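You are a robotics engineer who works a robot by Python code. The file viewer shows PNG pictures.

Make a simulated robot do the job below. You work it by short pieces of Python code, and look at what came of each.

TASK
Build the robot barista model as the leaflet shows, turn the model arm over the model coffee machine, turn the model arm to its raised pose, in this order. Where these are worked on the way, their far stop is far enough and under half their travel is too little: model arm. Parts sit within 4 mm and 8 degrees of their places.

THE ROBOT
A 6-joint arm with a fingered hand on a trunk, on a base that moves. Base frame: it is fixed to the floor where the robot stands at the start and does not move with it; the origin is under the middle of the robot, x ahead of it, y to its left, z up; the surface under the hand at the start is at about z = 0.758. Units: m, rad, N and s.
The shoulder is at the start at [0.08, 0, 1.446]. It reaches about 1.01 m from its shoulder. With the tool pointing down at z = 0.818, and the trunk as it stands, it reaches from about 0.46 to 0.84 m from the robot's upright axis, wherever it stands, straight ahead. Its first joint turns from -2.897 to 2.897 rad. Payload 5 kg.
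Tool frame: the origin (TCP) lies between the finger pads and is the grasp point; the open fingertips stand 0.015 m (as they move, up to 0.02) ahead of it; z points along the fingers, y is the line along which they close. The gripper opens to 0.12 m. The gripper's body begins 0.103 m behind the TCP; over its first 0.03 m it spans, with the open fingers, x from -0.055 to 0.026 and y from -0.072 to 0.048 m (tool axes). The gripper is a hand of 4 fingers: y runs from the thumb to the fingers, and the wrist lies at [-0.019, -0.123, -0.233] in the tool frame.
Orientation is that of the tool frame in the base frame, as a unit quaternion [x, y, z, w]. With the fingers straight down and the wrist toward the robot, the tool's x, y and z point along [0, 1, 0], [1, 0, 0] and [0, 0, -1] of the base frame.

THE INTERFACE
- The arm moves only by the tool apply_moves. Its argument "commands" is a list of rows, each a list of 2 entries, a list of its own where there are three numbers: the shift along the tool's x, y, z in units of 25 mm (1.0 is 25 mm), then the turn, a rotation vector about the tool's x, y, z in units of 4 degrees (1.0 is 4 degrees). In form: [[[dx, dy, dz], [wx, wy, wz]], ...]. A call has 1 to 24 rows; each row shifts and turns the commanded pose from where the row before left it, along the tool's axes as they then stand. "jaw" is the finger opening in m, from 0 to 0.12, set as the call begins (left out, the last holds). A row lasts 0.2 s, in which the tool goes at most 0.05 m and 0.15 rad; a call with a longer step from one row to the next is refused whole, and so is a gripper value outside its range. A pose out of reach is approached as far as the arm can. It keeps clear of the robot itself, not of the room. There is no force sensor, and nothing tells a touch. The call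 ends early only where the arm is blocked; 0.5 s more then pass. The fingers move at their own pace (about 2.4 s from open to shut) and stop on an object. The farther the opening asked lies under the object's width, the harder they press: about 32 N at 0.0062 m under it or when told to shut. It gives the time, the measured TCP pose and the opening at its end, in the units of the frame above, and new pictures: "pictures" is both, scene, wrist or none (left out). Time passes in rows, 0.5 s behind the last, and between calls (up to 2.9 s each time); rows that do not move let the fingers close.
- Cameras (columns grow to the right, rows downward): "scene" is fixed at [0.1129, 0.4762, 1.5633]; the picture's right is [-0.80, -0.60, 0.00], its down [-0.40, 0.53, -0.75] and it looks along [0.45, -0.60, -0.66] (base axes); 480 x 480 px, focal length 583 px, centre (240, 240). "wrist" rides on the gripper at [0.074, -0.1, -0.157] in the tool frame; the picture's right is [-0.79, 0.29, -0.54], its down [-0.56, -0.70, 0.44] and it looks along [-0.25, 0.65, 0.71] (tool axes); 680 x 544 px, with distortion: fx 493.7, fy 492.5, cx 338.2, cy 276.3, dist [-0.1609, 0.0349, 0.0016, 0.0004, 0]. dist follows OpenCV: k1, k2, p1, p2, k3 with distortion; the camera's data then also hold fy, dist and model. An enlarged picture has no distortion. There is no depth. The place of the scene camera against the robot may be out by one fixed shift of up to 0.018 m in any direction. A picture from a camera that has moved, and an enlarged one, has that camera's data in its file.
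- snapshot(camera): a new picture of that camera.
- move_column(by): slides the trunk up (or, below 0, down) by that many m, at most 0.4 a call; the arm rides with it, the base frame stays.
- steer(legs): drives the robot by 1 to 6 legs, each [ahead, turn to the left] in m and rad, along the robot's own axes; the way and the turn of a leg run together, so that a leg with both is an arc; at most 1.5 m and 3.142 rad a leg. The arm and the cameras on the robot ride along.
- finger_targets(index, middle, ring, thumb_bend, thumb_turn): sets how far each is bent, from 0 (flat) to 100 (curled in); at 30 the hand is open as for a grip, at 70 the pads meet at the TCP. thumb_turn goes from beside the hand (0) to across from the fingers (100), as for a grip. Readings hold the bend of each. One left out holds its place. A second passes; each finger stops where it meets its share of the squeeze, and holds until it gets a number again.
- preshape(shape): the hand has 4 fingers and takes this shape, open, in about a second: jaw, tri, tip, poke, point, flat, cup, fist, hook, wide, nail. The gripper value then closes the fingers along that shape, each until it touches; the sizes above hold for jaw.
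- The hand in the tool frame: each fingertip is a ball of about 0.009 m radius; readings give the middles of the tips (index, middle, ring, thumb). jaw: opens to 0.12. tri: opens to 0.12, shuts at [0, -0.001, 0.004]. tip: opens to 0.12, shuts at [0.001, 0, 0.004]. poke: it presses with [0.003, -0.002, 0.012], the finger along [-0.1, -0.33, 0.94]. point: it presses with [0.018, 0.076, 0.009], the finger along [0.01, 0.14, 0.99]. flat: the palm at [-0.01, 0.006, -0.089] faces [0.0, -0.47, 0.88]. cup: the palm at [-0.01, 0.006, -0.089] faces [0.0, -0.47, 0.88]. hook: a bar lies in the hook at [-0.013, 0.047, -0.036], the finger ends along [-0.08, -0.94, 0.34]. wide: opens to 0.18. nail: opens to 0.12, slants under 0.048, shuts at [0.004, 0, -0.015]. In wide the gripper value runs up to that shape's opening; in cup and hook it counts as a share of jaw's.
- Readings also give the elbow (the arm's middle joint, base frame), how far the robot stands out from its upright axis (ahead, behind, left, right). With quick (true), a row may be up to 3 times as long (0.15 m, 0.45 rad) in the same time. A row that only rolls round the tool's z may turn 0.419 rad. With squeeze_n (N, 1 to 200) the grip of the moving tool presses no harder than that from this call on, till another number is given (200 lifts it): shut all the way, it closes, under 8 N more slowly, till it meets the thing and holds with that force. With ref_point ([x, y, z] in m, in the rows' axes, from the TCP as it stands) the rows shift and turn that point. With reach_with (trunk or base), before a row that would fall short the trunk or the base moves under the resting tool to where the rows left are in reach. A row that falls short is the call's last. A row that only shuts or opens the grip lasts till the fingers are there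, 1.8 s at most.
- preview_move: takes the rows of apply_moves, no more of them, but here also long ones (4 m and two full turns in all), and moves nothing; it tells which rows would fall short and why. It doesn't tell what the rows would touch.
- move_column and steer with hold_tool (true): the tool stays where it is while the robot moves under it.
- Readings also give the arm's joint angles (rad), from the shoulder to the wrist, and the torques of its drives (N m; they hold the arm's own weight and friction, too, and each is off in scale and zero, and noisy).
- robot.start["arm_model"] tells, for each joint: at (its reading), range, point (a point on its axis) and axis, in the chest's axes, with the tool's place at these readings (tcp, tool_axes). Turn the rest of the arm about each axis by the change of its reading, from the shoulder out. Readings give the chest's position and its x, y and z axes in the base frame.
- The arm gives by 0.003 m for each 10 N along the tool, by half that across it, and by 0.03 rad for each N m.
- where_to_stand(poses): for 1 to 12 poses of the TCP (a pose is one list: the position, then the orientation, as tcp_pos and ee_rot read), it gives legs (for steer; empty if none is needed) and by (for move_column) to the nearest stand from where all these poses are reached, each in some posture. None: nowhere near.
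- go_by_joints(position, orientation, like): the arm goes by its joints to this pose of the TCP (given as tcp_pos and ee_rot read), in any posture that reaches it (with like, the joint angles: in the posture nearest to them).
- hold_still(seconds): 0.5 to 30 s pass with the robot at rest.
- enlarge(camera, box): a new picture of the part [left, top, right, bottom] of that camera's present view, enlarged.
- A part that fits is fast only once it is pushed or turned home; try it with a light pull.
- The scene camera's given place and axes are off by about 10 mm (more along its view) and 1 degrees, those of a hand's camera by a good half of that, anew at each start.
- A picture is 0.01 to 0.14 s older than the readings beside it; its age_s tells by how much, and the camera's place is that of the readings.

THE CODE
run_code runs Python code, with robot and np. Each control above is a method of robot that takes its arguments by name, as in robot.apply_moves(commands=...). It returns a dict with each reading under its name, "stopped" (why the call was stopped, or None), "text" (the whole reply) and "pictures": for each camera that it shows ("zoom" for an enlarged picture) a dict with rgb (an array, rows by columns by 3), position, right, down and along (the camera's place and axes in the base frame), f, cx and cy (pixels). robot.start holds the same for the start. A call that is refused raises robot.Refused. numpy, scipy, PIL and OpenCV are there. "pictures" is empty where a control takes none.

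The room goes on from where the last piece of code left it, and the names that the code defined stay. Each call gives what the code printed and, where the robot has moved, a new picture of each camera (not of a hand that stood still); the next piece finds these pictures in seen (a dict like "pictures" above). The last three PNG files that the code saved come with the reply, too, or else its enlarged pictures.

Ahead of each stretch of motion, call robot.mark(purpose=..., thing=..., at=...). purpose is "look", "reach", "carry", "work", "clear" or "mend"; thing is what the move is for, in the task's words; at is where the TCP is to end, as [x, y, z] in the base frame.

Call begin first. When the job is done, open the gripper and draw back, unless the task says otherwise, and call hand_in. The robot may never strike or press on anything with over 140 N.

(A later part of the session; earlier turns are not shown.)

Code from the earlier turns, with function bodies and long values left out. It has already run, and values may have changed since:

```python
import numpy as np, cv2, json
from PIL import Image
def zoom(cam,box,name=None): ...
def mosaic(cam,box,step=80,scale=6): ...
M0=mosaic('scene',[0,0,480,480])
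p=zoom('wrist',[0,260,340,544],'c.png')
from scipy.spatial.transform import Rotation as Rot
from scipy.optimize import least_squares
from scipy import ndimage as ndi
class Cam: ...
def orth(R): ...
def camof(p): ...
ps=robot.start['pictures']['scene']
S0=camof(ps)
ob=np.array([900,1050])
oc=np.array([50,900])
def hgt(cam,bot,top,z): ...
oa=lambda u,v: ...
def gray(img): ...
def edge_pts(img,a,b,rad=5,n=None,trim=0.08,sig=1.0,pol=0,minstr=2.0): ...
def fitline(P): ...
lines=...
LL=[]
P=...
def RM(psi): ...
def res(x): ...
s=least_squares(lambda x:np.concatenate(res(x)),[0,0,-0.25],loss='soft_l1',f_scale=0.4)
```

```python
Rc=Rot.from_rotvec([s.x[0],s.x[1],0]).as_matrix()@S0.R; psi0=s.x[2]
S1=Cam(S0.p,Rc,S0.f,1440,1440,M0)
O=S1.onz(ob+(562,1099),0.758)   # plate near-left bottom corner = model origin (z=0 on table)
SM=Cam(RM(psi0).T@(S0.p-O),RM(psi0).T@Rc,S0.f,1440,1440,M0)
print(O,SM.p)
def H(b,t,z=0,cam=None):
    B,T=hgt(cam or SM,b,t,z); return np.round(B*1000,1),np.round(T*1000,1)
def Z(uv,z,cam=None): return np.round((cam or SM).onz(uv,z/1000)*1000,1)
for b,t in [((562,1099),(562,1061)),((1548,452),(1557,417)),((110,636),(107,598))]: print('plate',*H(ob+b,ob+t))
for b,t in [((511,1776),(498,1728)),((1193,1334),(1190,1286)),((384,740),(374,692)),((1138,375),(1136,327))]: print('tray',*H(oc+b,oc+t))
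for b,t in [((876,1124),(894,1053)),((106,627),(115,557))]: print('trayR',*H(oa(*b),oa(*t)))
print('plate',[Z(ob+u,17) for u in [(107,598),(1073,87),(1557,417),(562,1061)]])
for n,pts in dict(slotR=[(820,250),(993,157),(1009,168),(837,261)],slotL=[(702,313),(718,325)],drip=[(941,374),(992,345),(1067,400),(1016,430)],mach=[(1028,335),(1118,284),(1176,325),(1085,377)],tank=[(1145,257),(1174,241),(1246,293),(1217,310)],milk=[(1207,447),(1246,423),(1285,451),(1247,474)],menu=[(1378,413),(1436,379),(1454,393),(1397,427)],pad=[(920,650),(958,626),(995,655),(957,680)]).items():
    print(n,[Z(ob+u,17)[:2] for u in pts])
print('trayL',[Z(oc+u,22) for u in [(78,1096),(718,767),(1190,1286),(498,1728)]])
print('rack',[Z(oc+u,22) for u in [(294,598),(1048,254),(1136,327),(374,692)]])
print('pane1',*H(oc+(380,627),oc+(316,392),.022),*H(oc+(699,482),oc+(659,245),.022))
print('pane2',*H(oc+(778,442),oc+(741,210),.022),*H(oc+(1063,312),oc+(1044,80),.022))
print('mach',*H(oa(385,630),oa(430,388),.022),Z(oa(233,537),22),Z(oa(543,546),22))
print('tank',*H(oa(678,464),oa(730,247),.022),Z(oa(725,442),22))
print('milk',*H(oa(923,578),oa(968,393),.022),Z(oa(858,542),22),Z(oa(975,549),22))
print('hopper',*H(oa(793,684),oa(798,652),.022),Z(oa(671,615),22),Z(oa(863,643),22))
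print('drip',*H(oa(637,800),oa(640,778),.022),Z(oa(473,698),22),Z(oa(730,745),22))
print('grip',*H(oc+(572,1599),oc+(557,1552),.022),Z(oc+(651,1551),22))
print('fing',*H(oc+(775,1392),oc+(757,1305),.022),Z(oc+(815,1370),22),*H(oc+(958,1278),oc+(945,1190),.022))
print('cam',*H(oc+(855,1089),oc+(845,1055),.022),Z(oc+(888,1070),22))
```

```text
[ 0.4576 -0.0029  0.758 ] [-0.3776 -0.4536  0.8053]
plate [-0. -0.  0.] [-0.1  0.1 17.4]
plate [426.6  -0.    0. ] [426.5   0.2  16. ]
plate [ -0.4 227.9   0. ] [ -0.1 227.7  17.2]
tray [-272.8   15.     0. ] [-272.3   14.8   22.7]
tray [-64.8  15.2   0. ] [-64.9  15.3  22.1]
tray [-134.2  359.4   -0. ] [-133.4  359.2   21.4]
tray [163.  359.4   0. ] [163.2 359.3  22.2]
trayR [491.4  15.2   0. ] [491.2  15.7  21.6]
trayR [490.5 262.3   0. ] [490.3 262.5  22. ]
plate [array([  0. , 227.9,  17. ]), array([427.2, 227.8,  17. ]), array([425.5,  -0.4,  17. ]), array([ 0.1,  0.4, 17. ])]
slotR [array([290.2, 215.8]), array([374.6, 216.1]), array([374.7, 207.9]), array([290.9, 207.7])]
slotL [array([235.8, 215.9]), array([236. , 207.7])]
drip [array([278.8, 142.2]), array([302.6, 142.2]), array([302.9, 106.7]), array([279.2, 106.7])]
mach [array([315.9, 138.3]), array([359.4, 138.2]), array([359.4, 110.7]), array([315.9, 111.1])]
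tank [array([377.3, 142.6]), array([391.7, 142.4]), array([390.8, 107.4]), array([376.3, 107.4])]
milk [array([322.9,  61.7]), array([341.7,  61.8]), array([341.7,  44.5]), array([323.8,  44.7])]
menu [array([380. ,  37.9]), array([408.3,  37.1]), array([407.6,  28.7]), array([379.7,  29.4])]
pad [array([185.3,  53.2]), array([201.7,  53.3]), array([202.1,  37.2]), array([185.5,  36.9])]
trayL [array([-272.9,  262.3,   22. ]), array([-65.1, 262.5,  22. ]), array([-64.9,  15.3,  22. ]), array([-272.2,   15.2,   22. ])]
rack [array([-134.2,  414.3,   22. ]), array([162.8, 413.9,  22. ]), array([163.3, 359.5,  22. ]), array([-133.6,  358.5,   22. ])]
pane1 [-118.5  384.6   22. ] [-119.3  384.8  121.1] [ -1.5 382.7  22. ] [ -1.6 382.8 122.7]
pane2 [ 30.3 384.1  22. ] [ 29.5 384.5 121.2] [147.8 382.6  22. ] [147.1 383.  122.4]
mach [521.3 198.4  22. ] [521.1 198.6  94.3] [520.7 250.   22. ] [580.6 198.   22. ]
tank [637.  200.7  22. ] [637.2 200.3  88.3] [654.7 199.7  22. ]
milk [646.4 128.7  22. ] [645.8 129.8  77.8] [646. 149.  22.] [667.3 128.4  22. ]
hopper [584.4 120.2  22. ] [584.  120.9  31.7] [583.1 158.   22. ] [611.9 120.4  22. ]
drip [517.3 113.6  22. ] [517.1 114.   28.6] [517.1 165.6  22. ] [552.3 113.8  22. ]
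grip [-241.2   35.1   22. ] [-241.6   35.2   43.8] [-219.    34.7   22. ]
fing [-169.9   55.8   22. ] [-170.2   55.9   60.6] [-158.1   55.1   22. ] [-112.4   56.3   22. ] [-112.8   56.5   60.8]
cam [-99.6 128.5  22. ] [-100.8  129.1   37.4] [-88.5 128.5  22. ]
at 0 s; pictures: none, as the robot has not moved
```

```python
am=robot.start['arm_model']; q0=np.array(am['at']); JP=np.array(am['point']); JA=np.array(am['axis']); JR=np.array(am['range'])
tcp0=np.array(am['tcp']); Rt0=orth(np.array(am['tool_axes']).T)
IDX=[0,1,3,4,5,6]
def fk(q,chest=(0.0005,0.0003,1.4459),pts=False):
    R=np.eye(3); t=np.zeros(3); P=[]
    for i in IDX:
        P.append(R@JP[i]+t+chest)
        Ri=Rot.from_rotvec(JA[i]/np.linalg.norm(JA[i])*(q[i]-q0[i])).as_matrix()
        t=t+R@(JP[i]-Ri@JP[i]); R=R@Ri
    if pts: return R@tcp0+t+chest,R@Rt0,np.array(P)
    return R@tcp0+t+chest,R@Rt0
def ik(p,R,cz=1.4459,qi=None,base=(0,0)):
    ch=np.array([base[0],base[1],cz])
    def f(x):
        q=np.zeros(7); q[IDX]=x; pp,RR=fk(q,ch)
        return np.r_[pp-p,0.3*Rot.from_matrix(RR@R.T).as_rotvec()]
    x0=np.clip((q0 if qi is None else qi)[IDX],JR[IDX,0]+1e-3,JR[IDX,1]-1e-3)
    s=least_squares(f,x0,bounds=(JR[IDX,0],JR[IDX,1]),max_nfev=60)
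    q=np.zeros(7); q[IDX]=s.x; return q,np.linalg.norm(s.fun)
def m2b(X): return O+np.asarray(X)@RM(psi0).T
RT=np.array([[-1,0,0],[0,1,0],[0,0,-1.]]).T  # tool axes in model frame: x=-u, y=+v, z=down
def Rtool(yaw=0,rx=0,ry=0): return Rot.from_euler('z',yaw,degrees=True).as_matrix()@RT@Rot.from_euler('xy',[rx,ry],degrees=True).as_matrix()
T=dict(pane1=(-60,387,115),pane1up=(-60,387,160),pane2=(88,387,115),slotL=(194,212,110),slotR=(332,212,110),drip=(535,139,35),dripS=(291,124,30),cup=(595,60,45),mach=(551,224,80),tank=(646,224,80),tankS=(384,124,120),hop=(598,139,35),menu=(660,60,70),menuS=(394,33,100),milk=(657,139,70),padS=(194,45,35),
 upper=(-235,215,95),upperS=(50,124,280),elbow=(-235,135,70),elbowS=(50,124,340),fore=(-130,215,60),foreS=(80,124,380),wrist=(-155,135,55),wristS=(107,124,440),grip=(-230,60,35),gripS=(107,124,470),fing=(-106,60,52),fingS=(107,124,510))
for n,X in T.items():
    s_=n.ljust(8)+str(np.round(m2b(np.array(X)/1000),2))
    for cz in (1.56,1.446,1.35,1.25):
        q,e=ik(m2b(np.array(X)/1000),RM(psi0)@Rtool(),cz)
        s_+=' | '+(f'el{q[3]:.2f} r{q[4]:.2f} w{q[5]:.2f}' if e<1e-4 else f'  no {e*1000:5.0f}mm      ')
    print(s_)
```

```text
pane1   [ 0.85 -0.04  0.87] |   no    35mm       | el0.70 r-0.17 w-0.84 | el1.03 r-0.14 w-1.14 | el1.21 r-0.13 w-1.38
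pane1up [ 0.85 -0.04  0.92] |   no    11mm       | el0.89 r-0.15 w-1.00 | el1.12 r-0.13 w-1.25 | el1.25 r-0.12 w-1.47
pane2   [ 0.81 -0.18  0.87] |   no    24mm       | el0.82 r0.02 w-0.88 | el1.11 r0.02 w-1.16 | el1.28 r0.02 w-1.40
slotL   [ 0.61 -0.24  0.87] | el1.22 r0.21 w-0.85 | el1.57 r0.17 w-1.18 | el1.78 r0.16 w-1.44 | el1.92 r0.16 w-1.71
slotR   [ 0.58 -0.38  0.87] | el0.98 r0.41 w-0.85 | el1.38 r0.33 w-1.18 | el1.59 r0.31 w-1.43 | el1.73 r0.30 w-1.67
drip    [ 0.46 -0.56  0.79] |   no    46mm       | el0.65 r0.60 w-0.96 | el1.07 r0.51 w-1.26 | el1.31 r0.48 w-1.49
dripS   [ 0.5  -0.32  0.79] | el1.04 r0.48 w-0.72 | el1.49 r0.36 w-1.06 | el1.75 r0.32 w-1.33 | el1.95 r0.31 w-1.60
cup     [ 0.37 -0.59  0.8 ] |   no    42mm       | el0.68 r0.63 w-1.08 | el1.08 r0.56 w-1.36 | el1.31 r0.55 w-1.58
mach    [ 0.54 -0.59  0.84] |   no    68mm       |   no    14mm       | el0.74 r0.49 w-1.14 | el1.00 r0.45 w-1.39
tank    [ 0.51 -0.68  0.84] |   no   118mm       |   no    66mm       |   no    32mm       |   no     8mm      
tankS   [ 0.48 -0.41  0.88] | el1.21 r0.48 w-1.02 | el1.56 r0.41 w-1.32 | el1.76 r0.40 w-1.57 | el1.90 r0.41 w-1.80
hop     [ 0.44 -0.62  0.79] |   no    79mm       |   no    19mm       | el0.72 r0.56 w-1.15 | el1.04 r0.52 w-1.41
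menu    [ 0.35 -0.66  0.83] |   no    66mm       |   no    12mm       | el0.77 r0.59 w-1.30 | el1.04 r0.56 w-1.53
menuS   [ 0.39 -0.39  0.86] | el1.35 r0.54 w-1.09 | el1.70 r0.48 w-1.38 | el1.91 r0.47 w-1.63 | el2.06 r0.50 w-1.88
milk    [ 0.43 -0.67  0.83] |   no    93mm       |   no    39mm       |   no     4mm       | el0.75 r0.54 w-1.36
padS    [ 0.45 -0.2   0.79] | el1.42 r0.36 w-0.74 | el1.81 r0.27 w-1.06 | el2.07 r0.24 w-1.33 | el2.29 r0.24 w-1.64
upper   [0.72 0.17 0.85] | el0.71 r-0.51 w-0.76 | el1.21 r-0.38 w-1.13 | el1.45 r-0.35 w-1.38 | el1.61 r-0.34 w-1.61
upperS  [ 0.57 -0.08  1.04] | el2.01 r-0.04 w-1.39 | el2.21 r-0.04 w-1.74 |   no     6mm       |   no    67mm      
elbow   [0.65 0.19 0.83] | el0.97 r-0.53 w-0.85 | el1.41 r-0.42 w-1.18 | el1.65 r-0.39 w-1.43 | el1.82 r-0.39 w-1.67
elbowS  [ 0.57 -0.08  1.1 ] | el2.13 r-0.04 w-1.57 | el2.28 r-0.04 w-1.92 |   no    43mm       |   no   102mm      
fore    [0.7  0.07 0.82] | el0.84 r-0.40 w-0.67 | el1.32 r-0.28 w-1.04 | el1.58 r-0.25 w-1.31 | el1.76 r-0.25 w-1.56
foreS   [ 0.56 -0.11  1.14] | el2.20 r0.01 w-1.69 |   no     8mm       |   no    67mm       |   no   124mm      
wrist   [0.63 0.11 0.81] | el1.10 r-0.45 w-0.79 | el1.52 r-0.35 w-1.13 | el1.77 r-0.32 w-1.39 | el1.95 r-0.32 w-1.65
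wristS  [ 0.55 -0.14  1.2 ] | el2.27 r0.06 w-1.88 |   no    45mm       |   no   101mm       |   no   153mm      
grip    [0.57 0.2  0.79] | el1.06 r-0.60 w-0.86 | el1.51 r-0.48 w-1.18 | el1.76 r-0.44 w-1.43 | el1.96 r-0.44 w-1.68
gripS   [ 0.55 -0.14  1.23] | el2.30 r0.06 w-1.97 |   no    63mm       |   no   118mm       |   no   166mm      
fing    [0.54 0.08 0.81] | el1.39 r-0.43 w-0.83 | el1.77 r-0.34 w-1.15 | el2.02 r-0.31 w-1.42 | el2.21 r-0.31 w-1.71
fingS   [ 0.55 -0.14  1.27] |   no    18mm       |   no    87mm       |   no   139mm       |   no   181mm
at 0 s; pictures: none, as the robot has not moved
```

```python
import time
def wmosaic(F=1800,tiles=(4,4),box=(0,0,680,544)):
    l,t,r_,b=box; ts=[]
    w=(r_-l)/tiles[0]; h=(b-t)/tiles[1]
    for j in range(tiles[1]):
        for i in range(tiles[0]):
            bx=[int(max(0,l+i*w-8)),int(max(0,t+j*h-8)),int(min(680,l+(i+1)*w+8)),int(min(544,t+(j+1)*h+8))]
            ts.append(zoom('wrist',bx))
    ext=np.array([[-p['cx']/p['f'],-p['cy']/p['f'],(p['rgb'].shape[1]-p['cx'])/p['f'],(p['rgb'].shape[0]-p['cy'])/p['f']] for p in ts])
    cx=-ext[:,0].min()*F; cy=-ext[:,1].min()*F; Wd=int(ext[:,2].max()*F+cx); Hd=int(ext[:,3].max()*F+cy)
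    acc=np.zeros((Hd,Wd,3),np.float32); ws=np.zeros((Hd,Wd),np.float32)
    for p in ts:
        k=F/p['f']; hh,ww=p['rgb'].shape[:2]
        A=np.array([[k,0,cx-k*p['cx']+0.5*k-0.5],[0,k,cy-k*p['cy']+0.5*k-0.5]])
        wy=np.minimum(np.arange(hh),np.arange(hh)[::-1]); wx=np.minimum(np.arange(ww),np.arange(ww)[::-1])
        wt=(np.clip(wy-1,0,60)[:,None]*np.clip(wx-1,0,60)[None,:]).astype(np.float32)
        im=cv2.warpAffine(p['rgb'],A,(Wd,Hd),flags=cv2.INTER_CUBIC,borderMode=cv2.BORDER_REPLICATE); wt=cv2.warpAffine(wt,A,(Wd,Hd))
        acc+=im*wt[...,None]; ws+=wt
    c=camof(ts[0]); c.f=F; c.cx=cx; c.cy=cy; c.img=(acc/np.maximum(ws,1e-6)[...,None]).clip(0,255).astype(np.uint8)
    return c
t0=time.time(); W0=wmosaic(); print(time.time()-t0,W0.img.shape,W0.cx,W0.cy)
Image.fromarray(W0.img[:,:1500]).save('a.png')
rr=robot.snapshot(camera='scene'); print(rr.keys())
```

```text
16.73555040359497 (2281, 2871, 3) 1429.2603187576624 1167.7564364527993
dict_keys(['stopped', 'text', 'taken', 'pictures'])
at 0 s; pictures: none, as the robot has not moved
```

View /workdir/runs/start0/a.png

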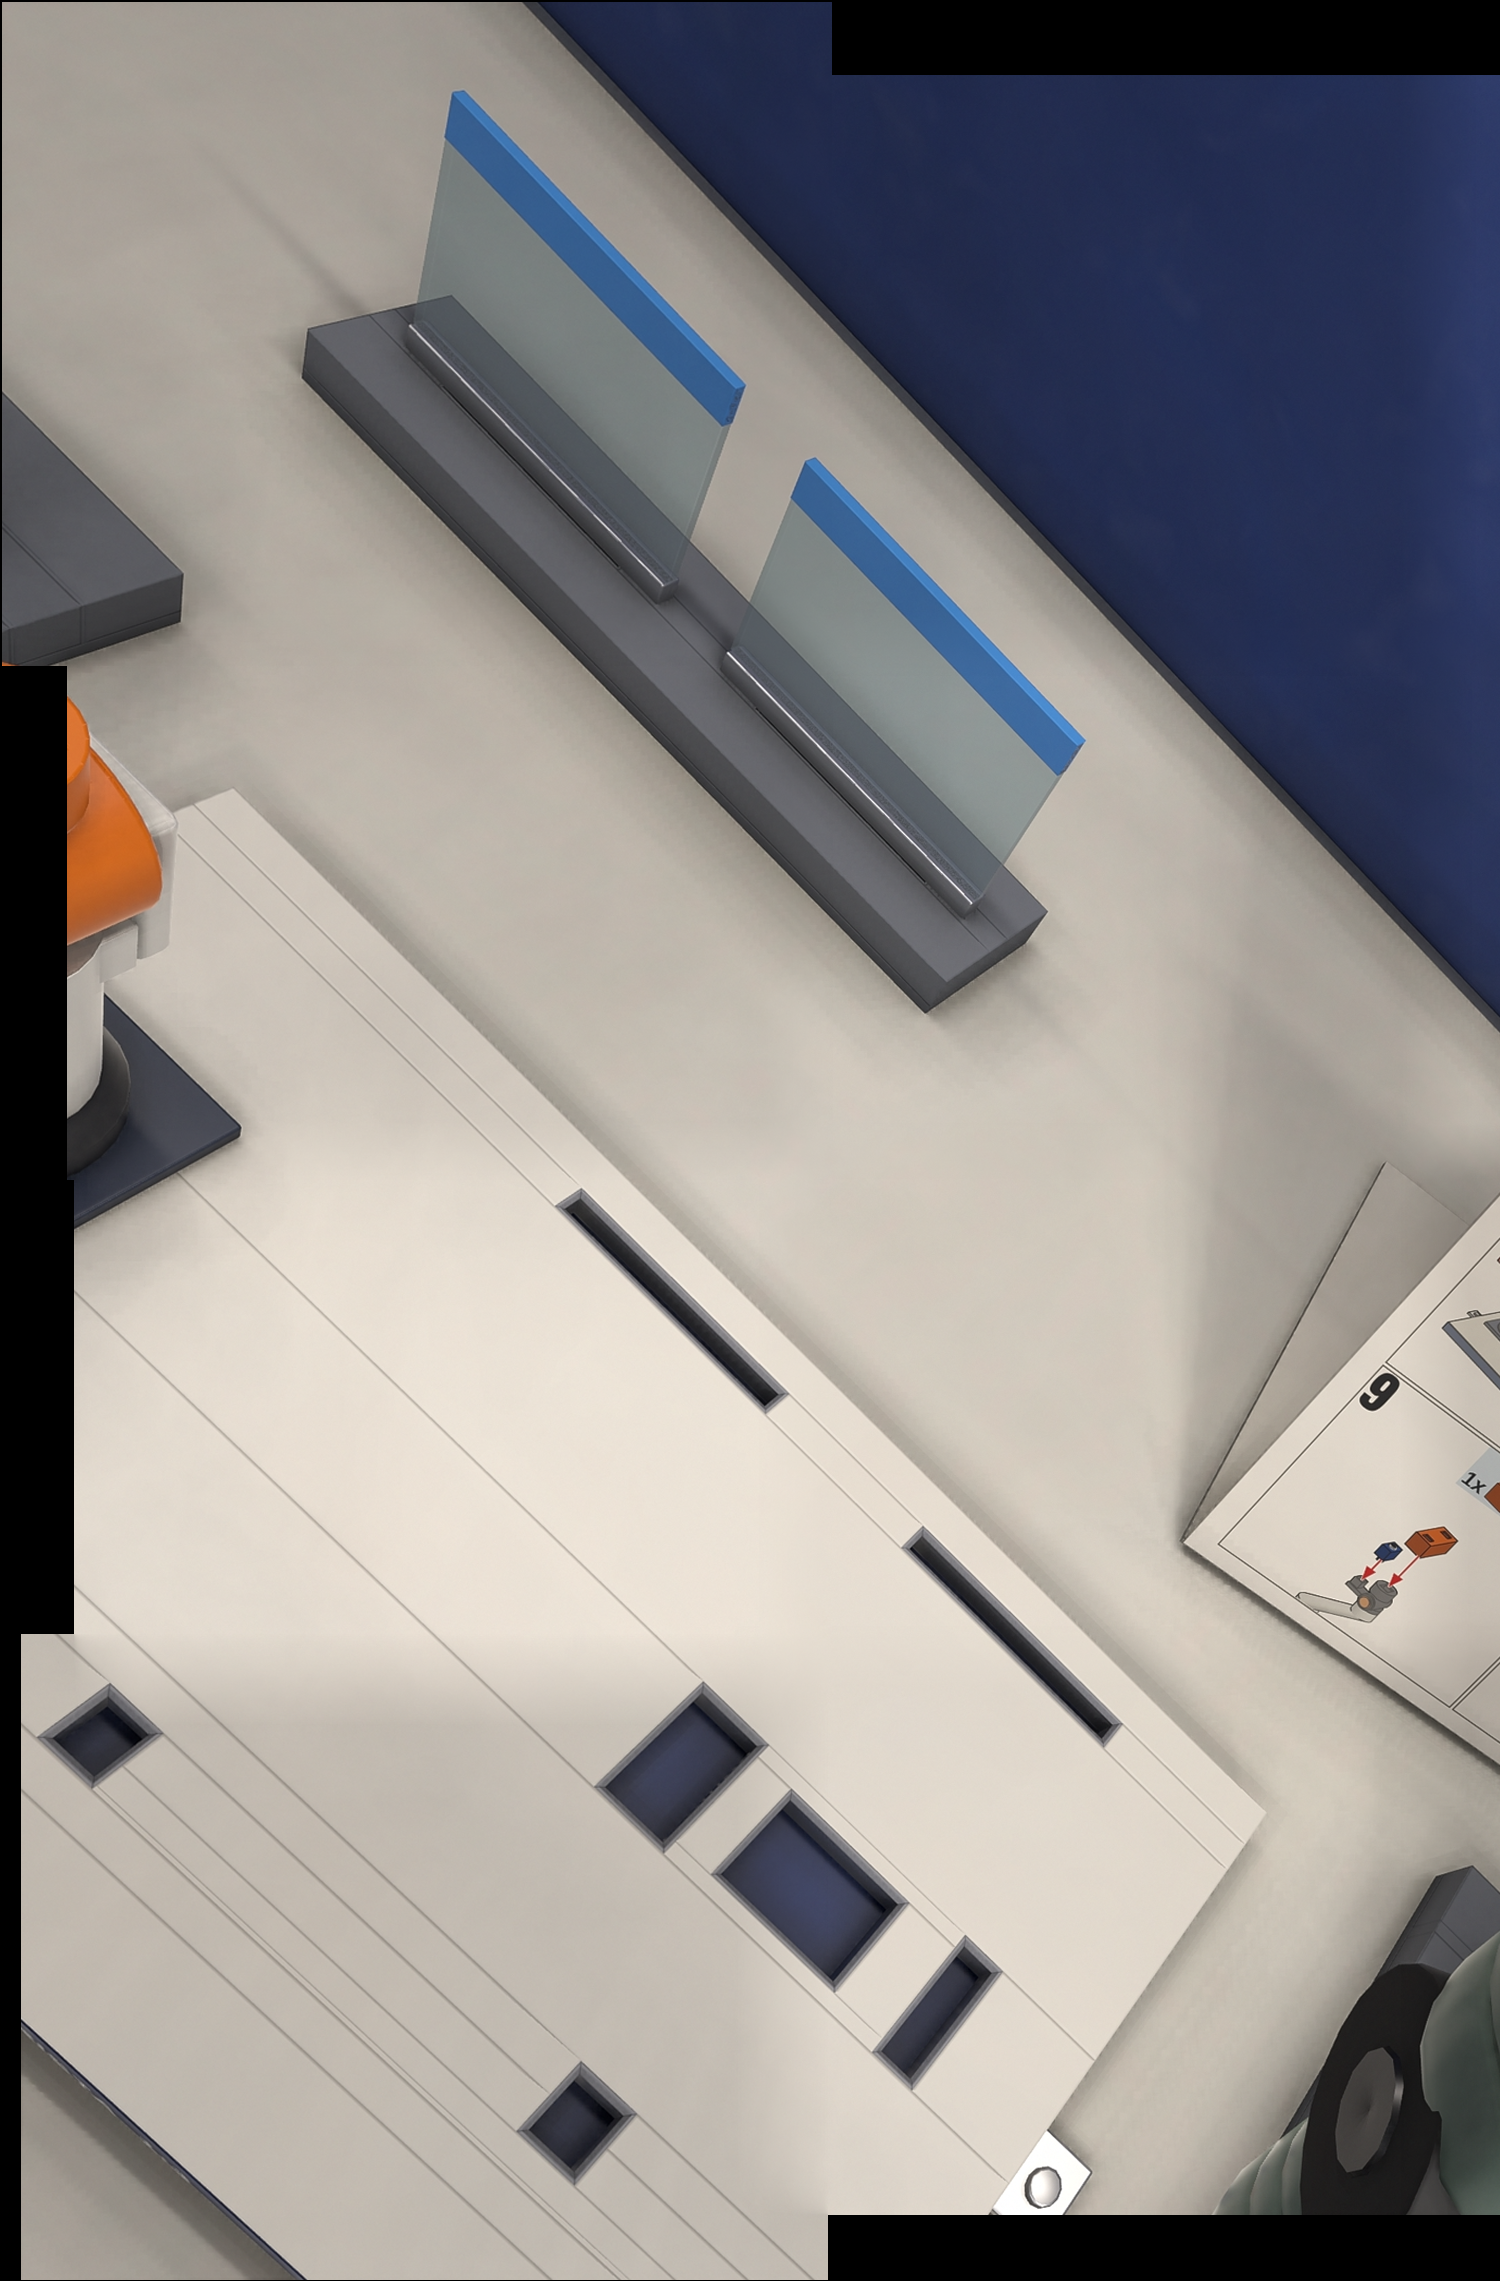

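```python
import copy
def mkcam(c,p=None,R=None): return Cam(c.p if p is None else p,c.R if R is None else R,c.f,c.cx,c.cy,c.img)
SC=mkcam(SM,SM.p*1000)
WP=dict(Lp=426.5,Wp=228,hp=17,ht=22, rk_a0=-134,rk_a1=163,rk_b0=359.4,rk_b1=414, tl_a0=-272.6,tl_a1=-65,tl_b0=15.2,tl_b1=262.4, tr_a0=491,tr_a1=700,tr_b0=15.3,tr_b1=262.4)
for n,v in dict(slotL=(194,212,84,8.2),slotR=(332.6,212,84,8.2),drip=(290.9,124.5,23.8,35.5),mach=(337.7,124.5,43.5,27.4),tank=(384,124.9,14.5,35),milk=(332.5,53.2,18.4,17.2),menu=(394,33.2,28,8.4),pad=(193.6,45.1,16.5,16.3)).items():
    for k,x in zip('abwd',v): WP[f's_{n}_{k}']=x
WP.update(p1_a=-60.4,p1_b=387,p2_a=88.3,p2_b=387,p_L=118,p_t=5,p_z=121.5,p_band=13)
SOCK=['slotL','slotR','drip','mach','tank','milk','menu','pad']
def rect(n,a0,a1,b0,b1,z,pol=0):
    c=[np.array(x,float) for x in [(a0,b0,z),(a1,b0,z),(a1,b1,z),(a0,b1,z)]]
    return {n+'.'+k:(c[i],c[(i+1)%4]) for i,k in enumerate('frbl')}
def boxe(n,a0,a1,b0,b1,z0,z1):
    d=rect(n+'T',a0,a1,b0,b1,z1); d.update(rect(n+'B',a0,a1,b0,b1,z0))
    for k,(a,b) in dict(fl=(a0,b0),fr=(a1,b0),br=(a1,b1),bl=(a0,b1)).items(): d[n+'V.'+k]=(np.array([a,b,z0],float),np.array([a,b,z1],float))
    return d
def wsegs(P):
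    d={}
    d.update(boxe('plate',0,P['Lp'],0,P['Wp'],0,P['hp']))
    for n in ('rk','tl','tr'): d.update(boxe(n,P[n+'_a0'],P[n+'_a1'],P[n+'_b0'],P[n+'_b1'],0,P['ht']))
    for n in SOCK:
        a,b,w,dd=[P[f's_{n}_{k}'] for k in 'abwd']; d.update(rect('s_'+n,a-w/2,a+w/2,b-dd/2,b+dd/2,P['hp']))
    for n in ('p1','p2'): d.update(boxe(n,P[n+'_a']-P['p_L']/2,P[n+'_a']+P['p_L']/2,P[n+'_b']-P['p_t']/2,P[n+'_b']+P['p_t']/2,P['p_z']-P['p_band'],P['p_z']))
    return d
def vis_box(name,seg,allsegs,cp):
    # which edges of an axis-parallel box face the camera (cp in the box's frame)
    base,k=name.split('.'); n=base[:-1]; ty=base[-1]
    if ty not in 'TBV' or n+'T.f' not in allsegs or n+'B.f' not in allsegs: return True
    lo=allsegs[n+'B.f'][0]; hi=allsegs[n+'T.b'][0]
    F=dict(l=cp[0]<lo[0],r=cp[0]>hi[0],f=cp[1]<lo[1],b=cp[1]>hi[1],T=cp[2]>hi[2],B=cp[2]<lo[2])
    return (F[k[0]] or F[k[1]]) if ty=='V' else (F[k] or F[ty])
def pnp(cam,pairs):
    def f(x):
        c=mkcam(cam,cam.p+x[:3],Rot.from_rotvec(x[3:]).as_matrix()@cam.R)
        return np.concatenate([c.proj(X)-uv for X,uv in pairs])
    s=least_squares(f,np.zeros(6),x_scale=[1,1,1,.002,.002,.002]); return mkcam(cam,cam.p+s.x[:3],Rot.from_rotvec(s.x[3:]).as_matrix()@cam.R),s
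def b2m_cam(c): return mkcam(c,RM(psi0).T@(c.p-O)*1000,RM(psi0).T@c.R)
W0m=b2m_cam(W0); sg=wsegs(WP)
pairs=[(sg['s_slotL.l'][0],(581,1188)),(sg['s_slotR.r'][0],(1104,1747)),(sg['s_pad.f'][0],(36,1737)),(sg['s_milk.r'][0],(575,2185)),(sg['rkT.f'][0],(307,328)),(sg['rkT.b'][0],(1047,911)),(sg['plateT.b'][0],(1267,1812)),(sg['s_tank.b'][0],(1002,1971))]
W0f,s_=pnp(W0m,pairs); print(s_.x,s_.fun.round(1))
def draw(cam,segs,name,box=None,obs=None,scale=1,col=(255,0,0)):
    im=cam.img; l,t=0,0
    if box is not None:
        l,t,r_,b=[int(x) for x in box]; l=max(l,0); t=max(t,0); im=im[t:b,l:r_]
    im=cv2.resize(im,None,fx=scale,fy=scale,interpolation=cv2.INTER_CUBIC if scale>=1 else cv2.INTER_AREA).copy()
    q=lambda uv: tuple(np.round(((np.array(uv)-[l,t])*scale-.5)*16).astype(int).clip(-10**6,10**6).tolist())
    for n,(A,B) in segs.items():
        if ((A-cam.p)@cam.R)[2]<20 or ((B-cam.p)@cam.R)[2]<20: continue
        cv2.line(im,q(cam.proj(A)),q(cam.proj(B)),col,1,cv2.LINE_AA,4)
    if obs:
        for n,Pp in obs.items():
            for uv in Pp: cv2.circle(im,q(uv),32,(0,255,0),-1,cv2.LINE_AA,4)
    if name: Image.fromarray(im).save(name)
    return im
def clipseg(cam,A,B):
    ts=np.linspace(0,1,101); X=A+ts[:,None]*(B-A); z=((X-cam.p)@cam.R)[:,2]; uv=cam.proj(X)
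    ok=(z>40)&(uv[:,0]>10)&(uv[:,1]>10)&(uv[:,0]<cam.img.shape[1]-10)&(uv[:,1]<cam.img.shape[0]-10)
    if ok.sum()<3: return None
    i=np.where(ok)[0]; return uv[i[0]],uv[i[-1]]
def measure(cam,segs,rad=5,names=None,minstr=3.0,cp=None,minlen=14,maxang=0.05):
    obs={}
    for n,(A,B) in segs.items():
        if names is not None and not names(n): continue
        if not vis_box(n,(A,B),segs,cam.p if cp is None else cp): continue
        c=clipseg(cam,A,B)
        if c is None: continue
        Lg=np.linalg.norm(c[0]-c[1])
        if Lg<minlen: continue
        Pp=edge_pts(cam.img,c[0],c[1],rad=rad,trim=max(0.04,min(0.25,7/Lg)),n=int(np.clip(Lg/9,4,24)),minstr=minstr)
        if len(Pp)<4: continue
        t=(c[1]-c[0])/Lg; nn=np.array([-t[1],t[0]]); s1=(Pp-c[0])@t; r=(Pp-c[0])@nn; best=None
        for i in range(len(Pp)):
            for j in range(i+2,len(Pp)):
                sl=(r[j]-r[i])/(s1[j]-s1[i])
                if abs(sl)>maxang: continue
                k=np.abs(r-r[i]-sl*(s1-s1[i]))<0.45
                if best is None or k.sum()>best.sum(): best=k
        if best is None or best.sum()<4 or best.sum()<0.4*len(Pp): continue
        obs[n]=Pp[best]
    return obs
def lres(cam,A,B,Pp):
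    nrm=np.cross((A-cam.p)@cam.R,(B-cam.p)@cam.R); nrm/=np.hypot(nrm[0],nrm[1])
    return (Pp[:,0]-cam.cx)*nrm[0]+(Pp[:,1]-cam.cy)*nrm[1]+cam.f*nrm[2]
def ends(Pp):
    c=Pp.mean(0); t=np.linalg.svd(Pp-c)[2][0]; s1=(Pp-c)@t; return np.array([c+t*s1.min(),c+t*s1.max()])
use=lambda n: not(n.startswith('plateB') or 'V.' in n and not n.startswith('p1') and not n.startswith('p2'))
oS=measure(SC,sg,5,use); oW=measure(W0f,sg,6,use)
for nm,c,o in (('S',SC,oS),('W',W0f,oW)): print(nm,{n:round(float(lres(c,*sg[n],Pp).mean()),1) for n,Pp in o.items()})
draw(W0f,sg,'a.png',(0,0,1500,2281),oW,0.8); draw(SC,sg,'b.png',(1400,1050,2550,1800),oS,1.3);
```

```text
[ -9.4645 -14.4837   8.4418  -0.0041   0.005    0.0074] [-0.3  1.6  2.  -1.  -0.7 -0.2  0.5 -2.1  0.2 -0.1 -1.1 -1.3 -0.9  2.4  0.2  1.3]
S {'plateT.f': -0.2, 'plateT.r': 0.6, 'plateT.b': 1.0, 'plateT.l': 0.2, 'rkT.f': 1.9, 'rkT.r': 0.2, 'rkT.b': 1.1, 'rkT.l': 0.3, 'rkB.f': 0.6, 'rkB.l': 0.9, 'tlT.f': 2.1, 'tlT.r': 0.3, 'tlT.b': 1.0, 'tlT.l': 0.6, 'tlB.f': 1.1, 'tlB.l': 2.1, 'trT.f': 1.8, 'trT.r': -2.7, 'trT.b': 1.4, 'trT.l': 1.5, 'trB.f': 0.9, 'trB.l': 1.2, 's_slotL.f': -0.5, 's_slotL.r': -0.9, 's_slotL.b': 1.6, 's_slotR.f': -0.4, 's_slotR.r': -0.3, 's_drip.f': -1.8, 's_drip.r': 0.7, 's_drip.b': 1.4, 's_drip.l': -1.3, 's_mach.f': -1.5, 's_mach.r': 0.4, 's_mach.l': -0.5, 's_tank.r': 0.2, 's_tank.l': -1.9, 's_milk.f': -1.1, 's_milk.r': 0.2, 's_milk.b': 1.5, 's_menu.f': -1.7, 's_menu.r': 0.6, 's_pad.f': -3.1, 's_pad.r': 0.3, 's_pad.b': 0.6, 's_pad.l': -3.0, 'p1T.f': 1.1, 'p1T.b': -1.6, 'p1V.fl': -4.4, 'p1V.fr': 2.5, 'p1V.bl': 0.6, 'p2T.f': 1.1, 'p2T.b': -1.5, 'p2V.fr': 2.2, 'p2V.bl': 0.9}
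W {'plateT.f': -4.0, 'plateT.r': 0.4, 'plateT.b': 1.1, 'plateT.l': -0.8, 'rkT.f': 1.4, 'rkT.r': 3.1, 'rkT.b': 1.3, 'rkT.l': -0.4, 'rkB.f': 0.3, 'rkB.r': 2.5, 'tlT.r': 3.0, 'tlT.b': 2.6, 'tlB.r': 2.0, 'trT.b': 0.4, 'trT.l': 1.2, 'trB.l': 1.7, 's_slotL.f': -2.1, 's_slotL.r': -0.6, 's_slotL.b': 1.9, 's_slotL.l': 1.1, 's_slotR.f': -2.0, 's_slotR.r': -0.1, 's_slotR.b': 1.7, 's_slotR.l': 0.2, 's_drip.f': 2.1, 's_drip.r': 2.3, 's_drip.b': 2.3, 's_drip.l': 0.9, 's_mach.f': 2.1, 's_mach.r': 1.5, 's_mach.b': 2.6, 's_mach.l': 2.0, 's_tank.r': 1.0, 's_tank.b': 1.6, 's_tank.l': -0.3, 's_milk.f': 3.7, 's_milk.r': 1.7, 's_milk.b': 3.9, 's_milk.l': -0.5, 's_pad.f': 0.2, 's_pad.r': 1.9, 's_pad.b': 1.6, 's_pad.l': -0.9, 'p1T.f': 0.1, 'p1T.b': -0.9, 'p1V.fl': 4.2, 'p1V.br': 5.4, 'p2T.f': 1.0, 'p2T.b': -1.7, 'p2V.fl': 4.3}
at 0 s; pictures: a.png, b.png
```

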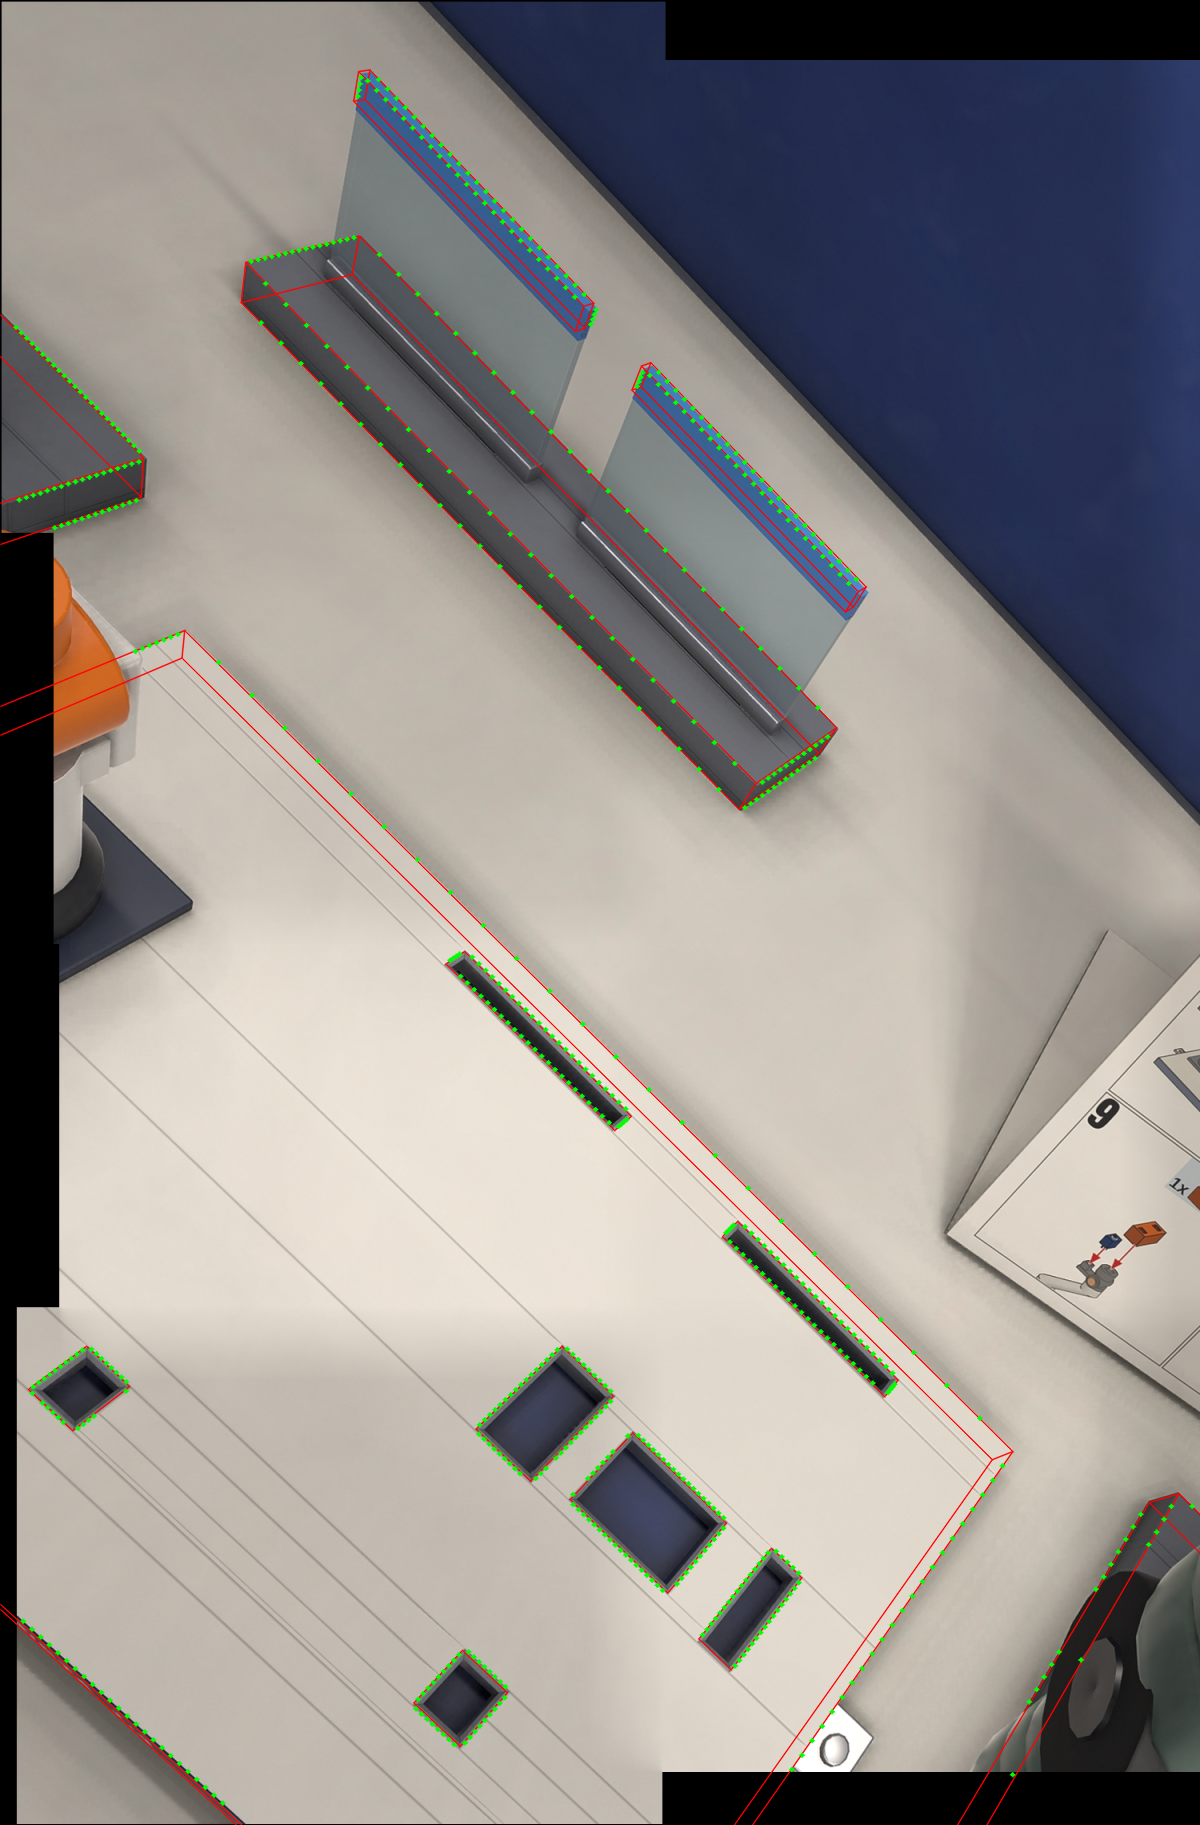

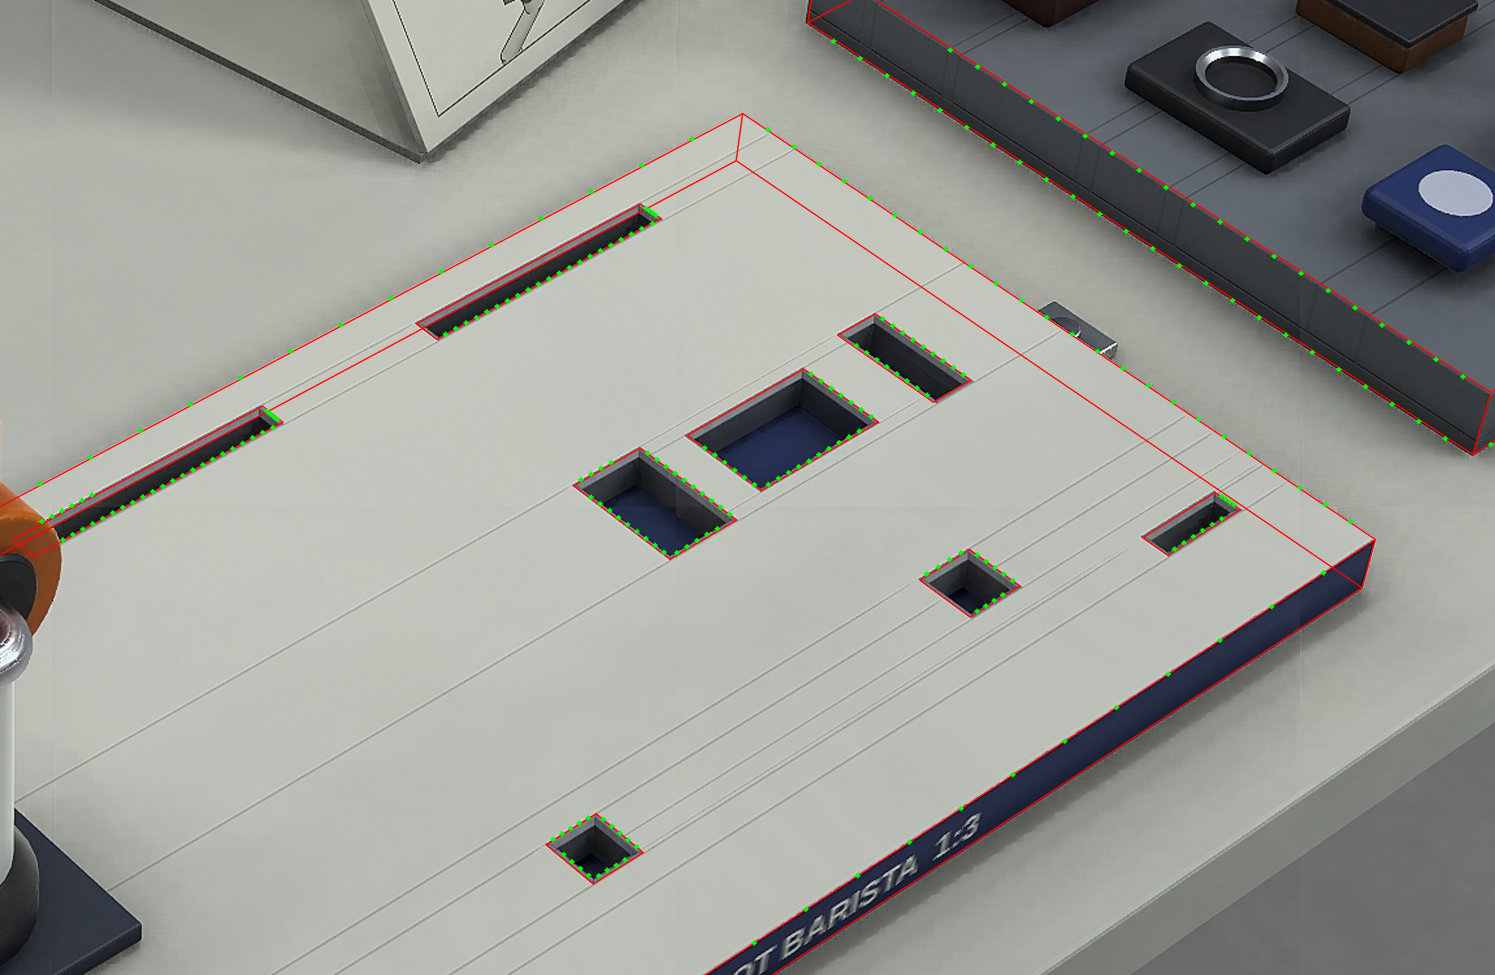

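```python
def crop(cam,X,half,scale=3):
    uv=cam.proj(X); l,t=int(uv[0]-half),int(uv[1]-half)
    im=np.zeros((2*half,2*half,3),np.uint8); s_=cam.img[max(t,0):t+2*half,max(l,0):l+2*half]; im[max(-t,0):max(-t,0)+s_.shape[0],max(-l,0):max(-l,0)+s_.shape[1]]=s_
    return cv2.resize(im,None,fx=scale,fy=scale,interpolation=cv2.INTER_CUBIC)
a=np.hstack([crop(W0f,(332.5,53,17),90,4),crop(W0f,(370,212,17),90,4)])
b=np.hstack([crop(SC,(332.5,53,17),60,6),crop(SC,(45,385,25),90,4)])
Image.fromarray(np.vstack([a,b])).save('a.png')
print('leaflet',Z((1380+345,1172),0),Z((1380+917,735),0),Z((1380+0,1000),0), H((1380+120,905),(1380+175,735)))
r=robot.preview_move(commands=[[[2,0,0],[0,0,2]],[[2,0,0],[0,0,2]]]); print(r)
```

```text
leaflet [356.1 284.5   0. ] [764.9 361.2   0. ] [322.6 451.6   0. ] (array([402.9, 474.4,   0. ]), array([418.2, 461.1,  80.6]))
{'stopped': None, 'text': 'every row is in reach\nfingertips at the last pose, as now bent (base frame): [[0.552, -0.267, 1.115], [0.547, -0.289, 1.114], [0.541, -0.31, 1.119], [0.419, -0.237, 1.117]]', 'every row is in reach': '', 'fingertips at the last pose, as now bent (base frame)': [[0.552, -0.267, 1.115], [0.547, -0.289, 1.114], [0.541, -0.31, 1.119], [0.419, -0.237, 1.117]], 'pictures': {}}
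at 0 s; pictures: scene, wrist, a.png
```

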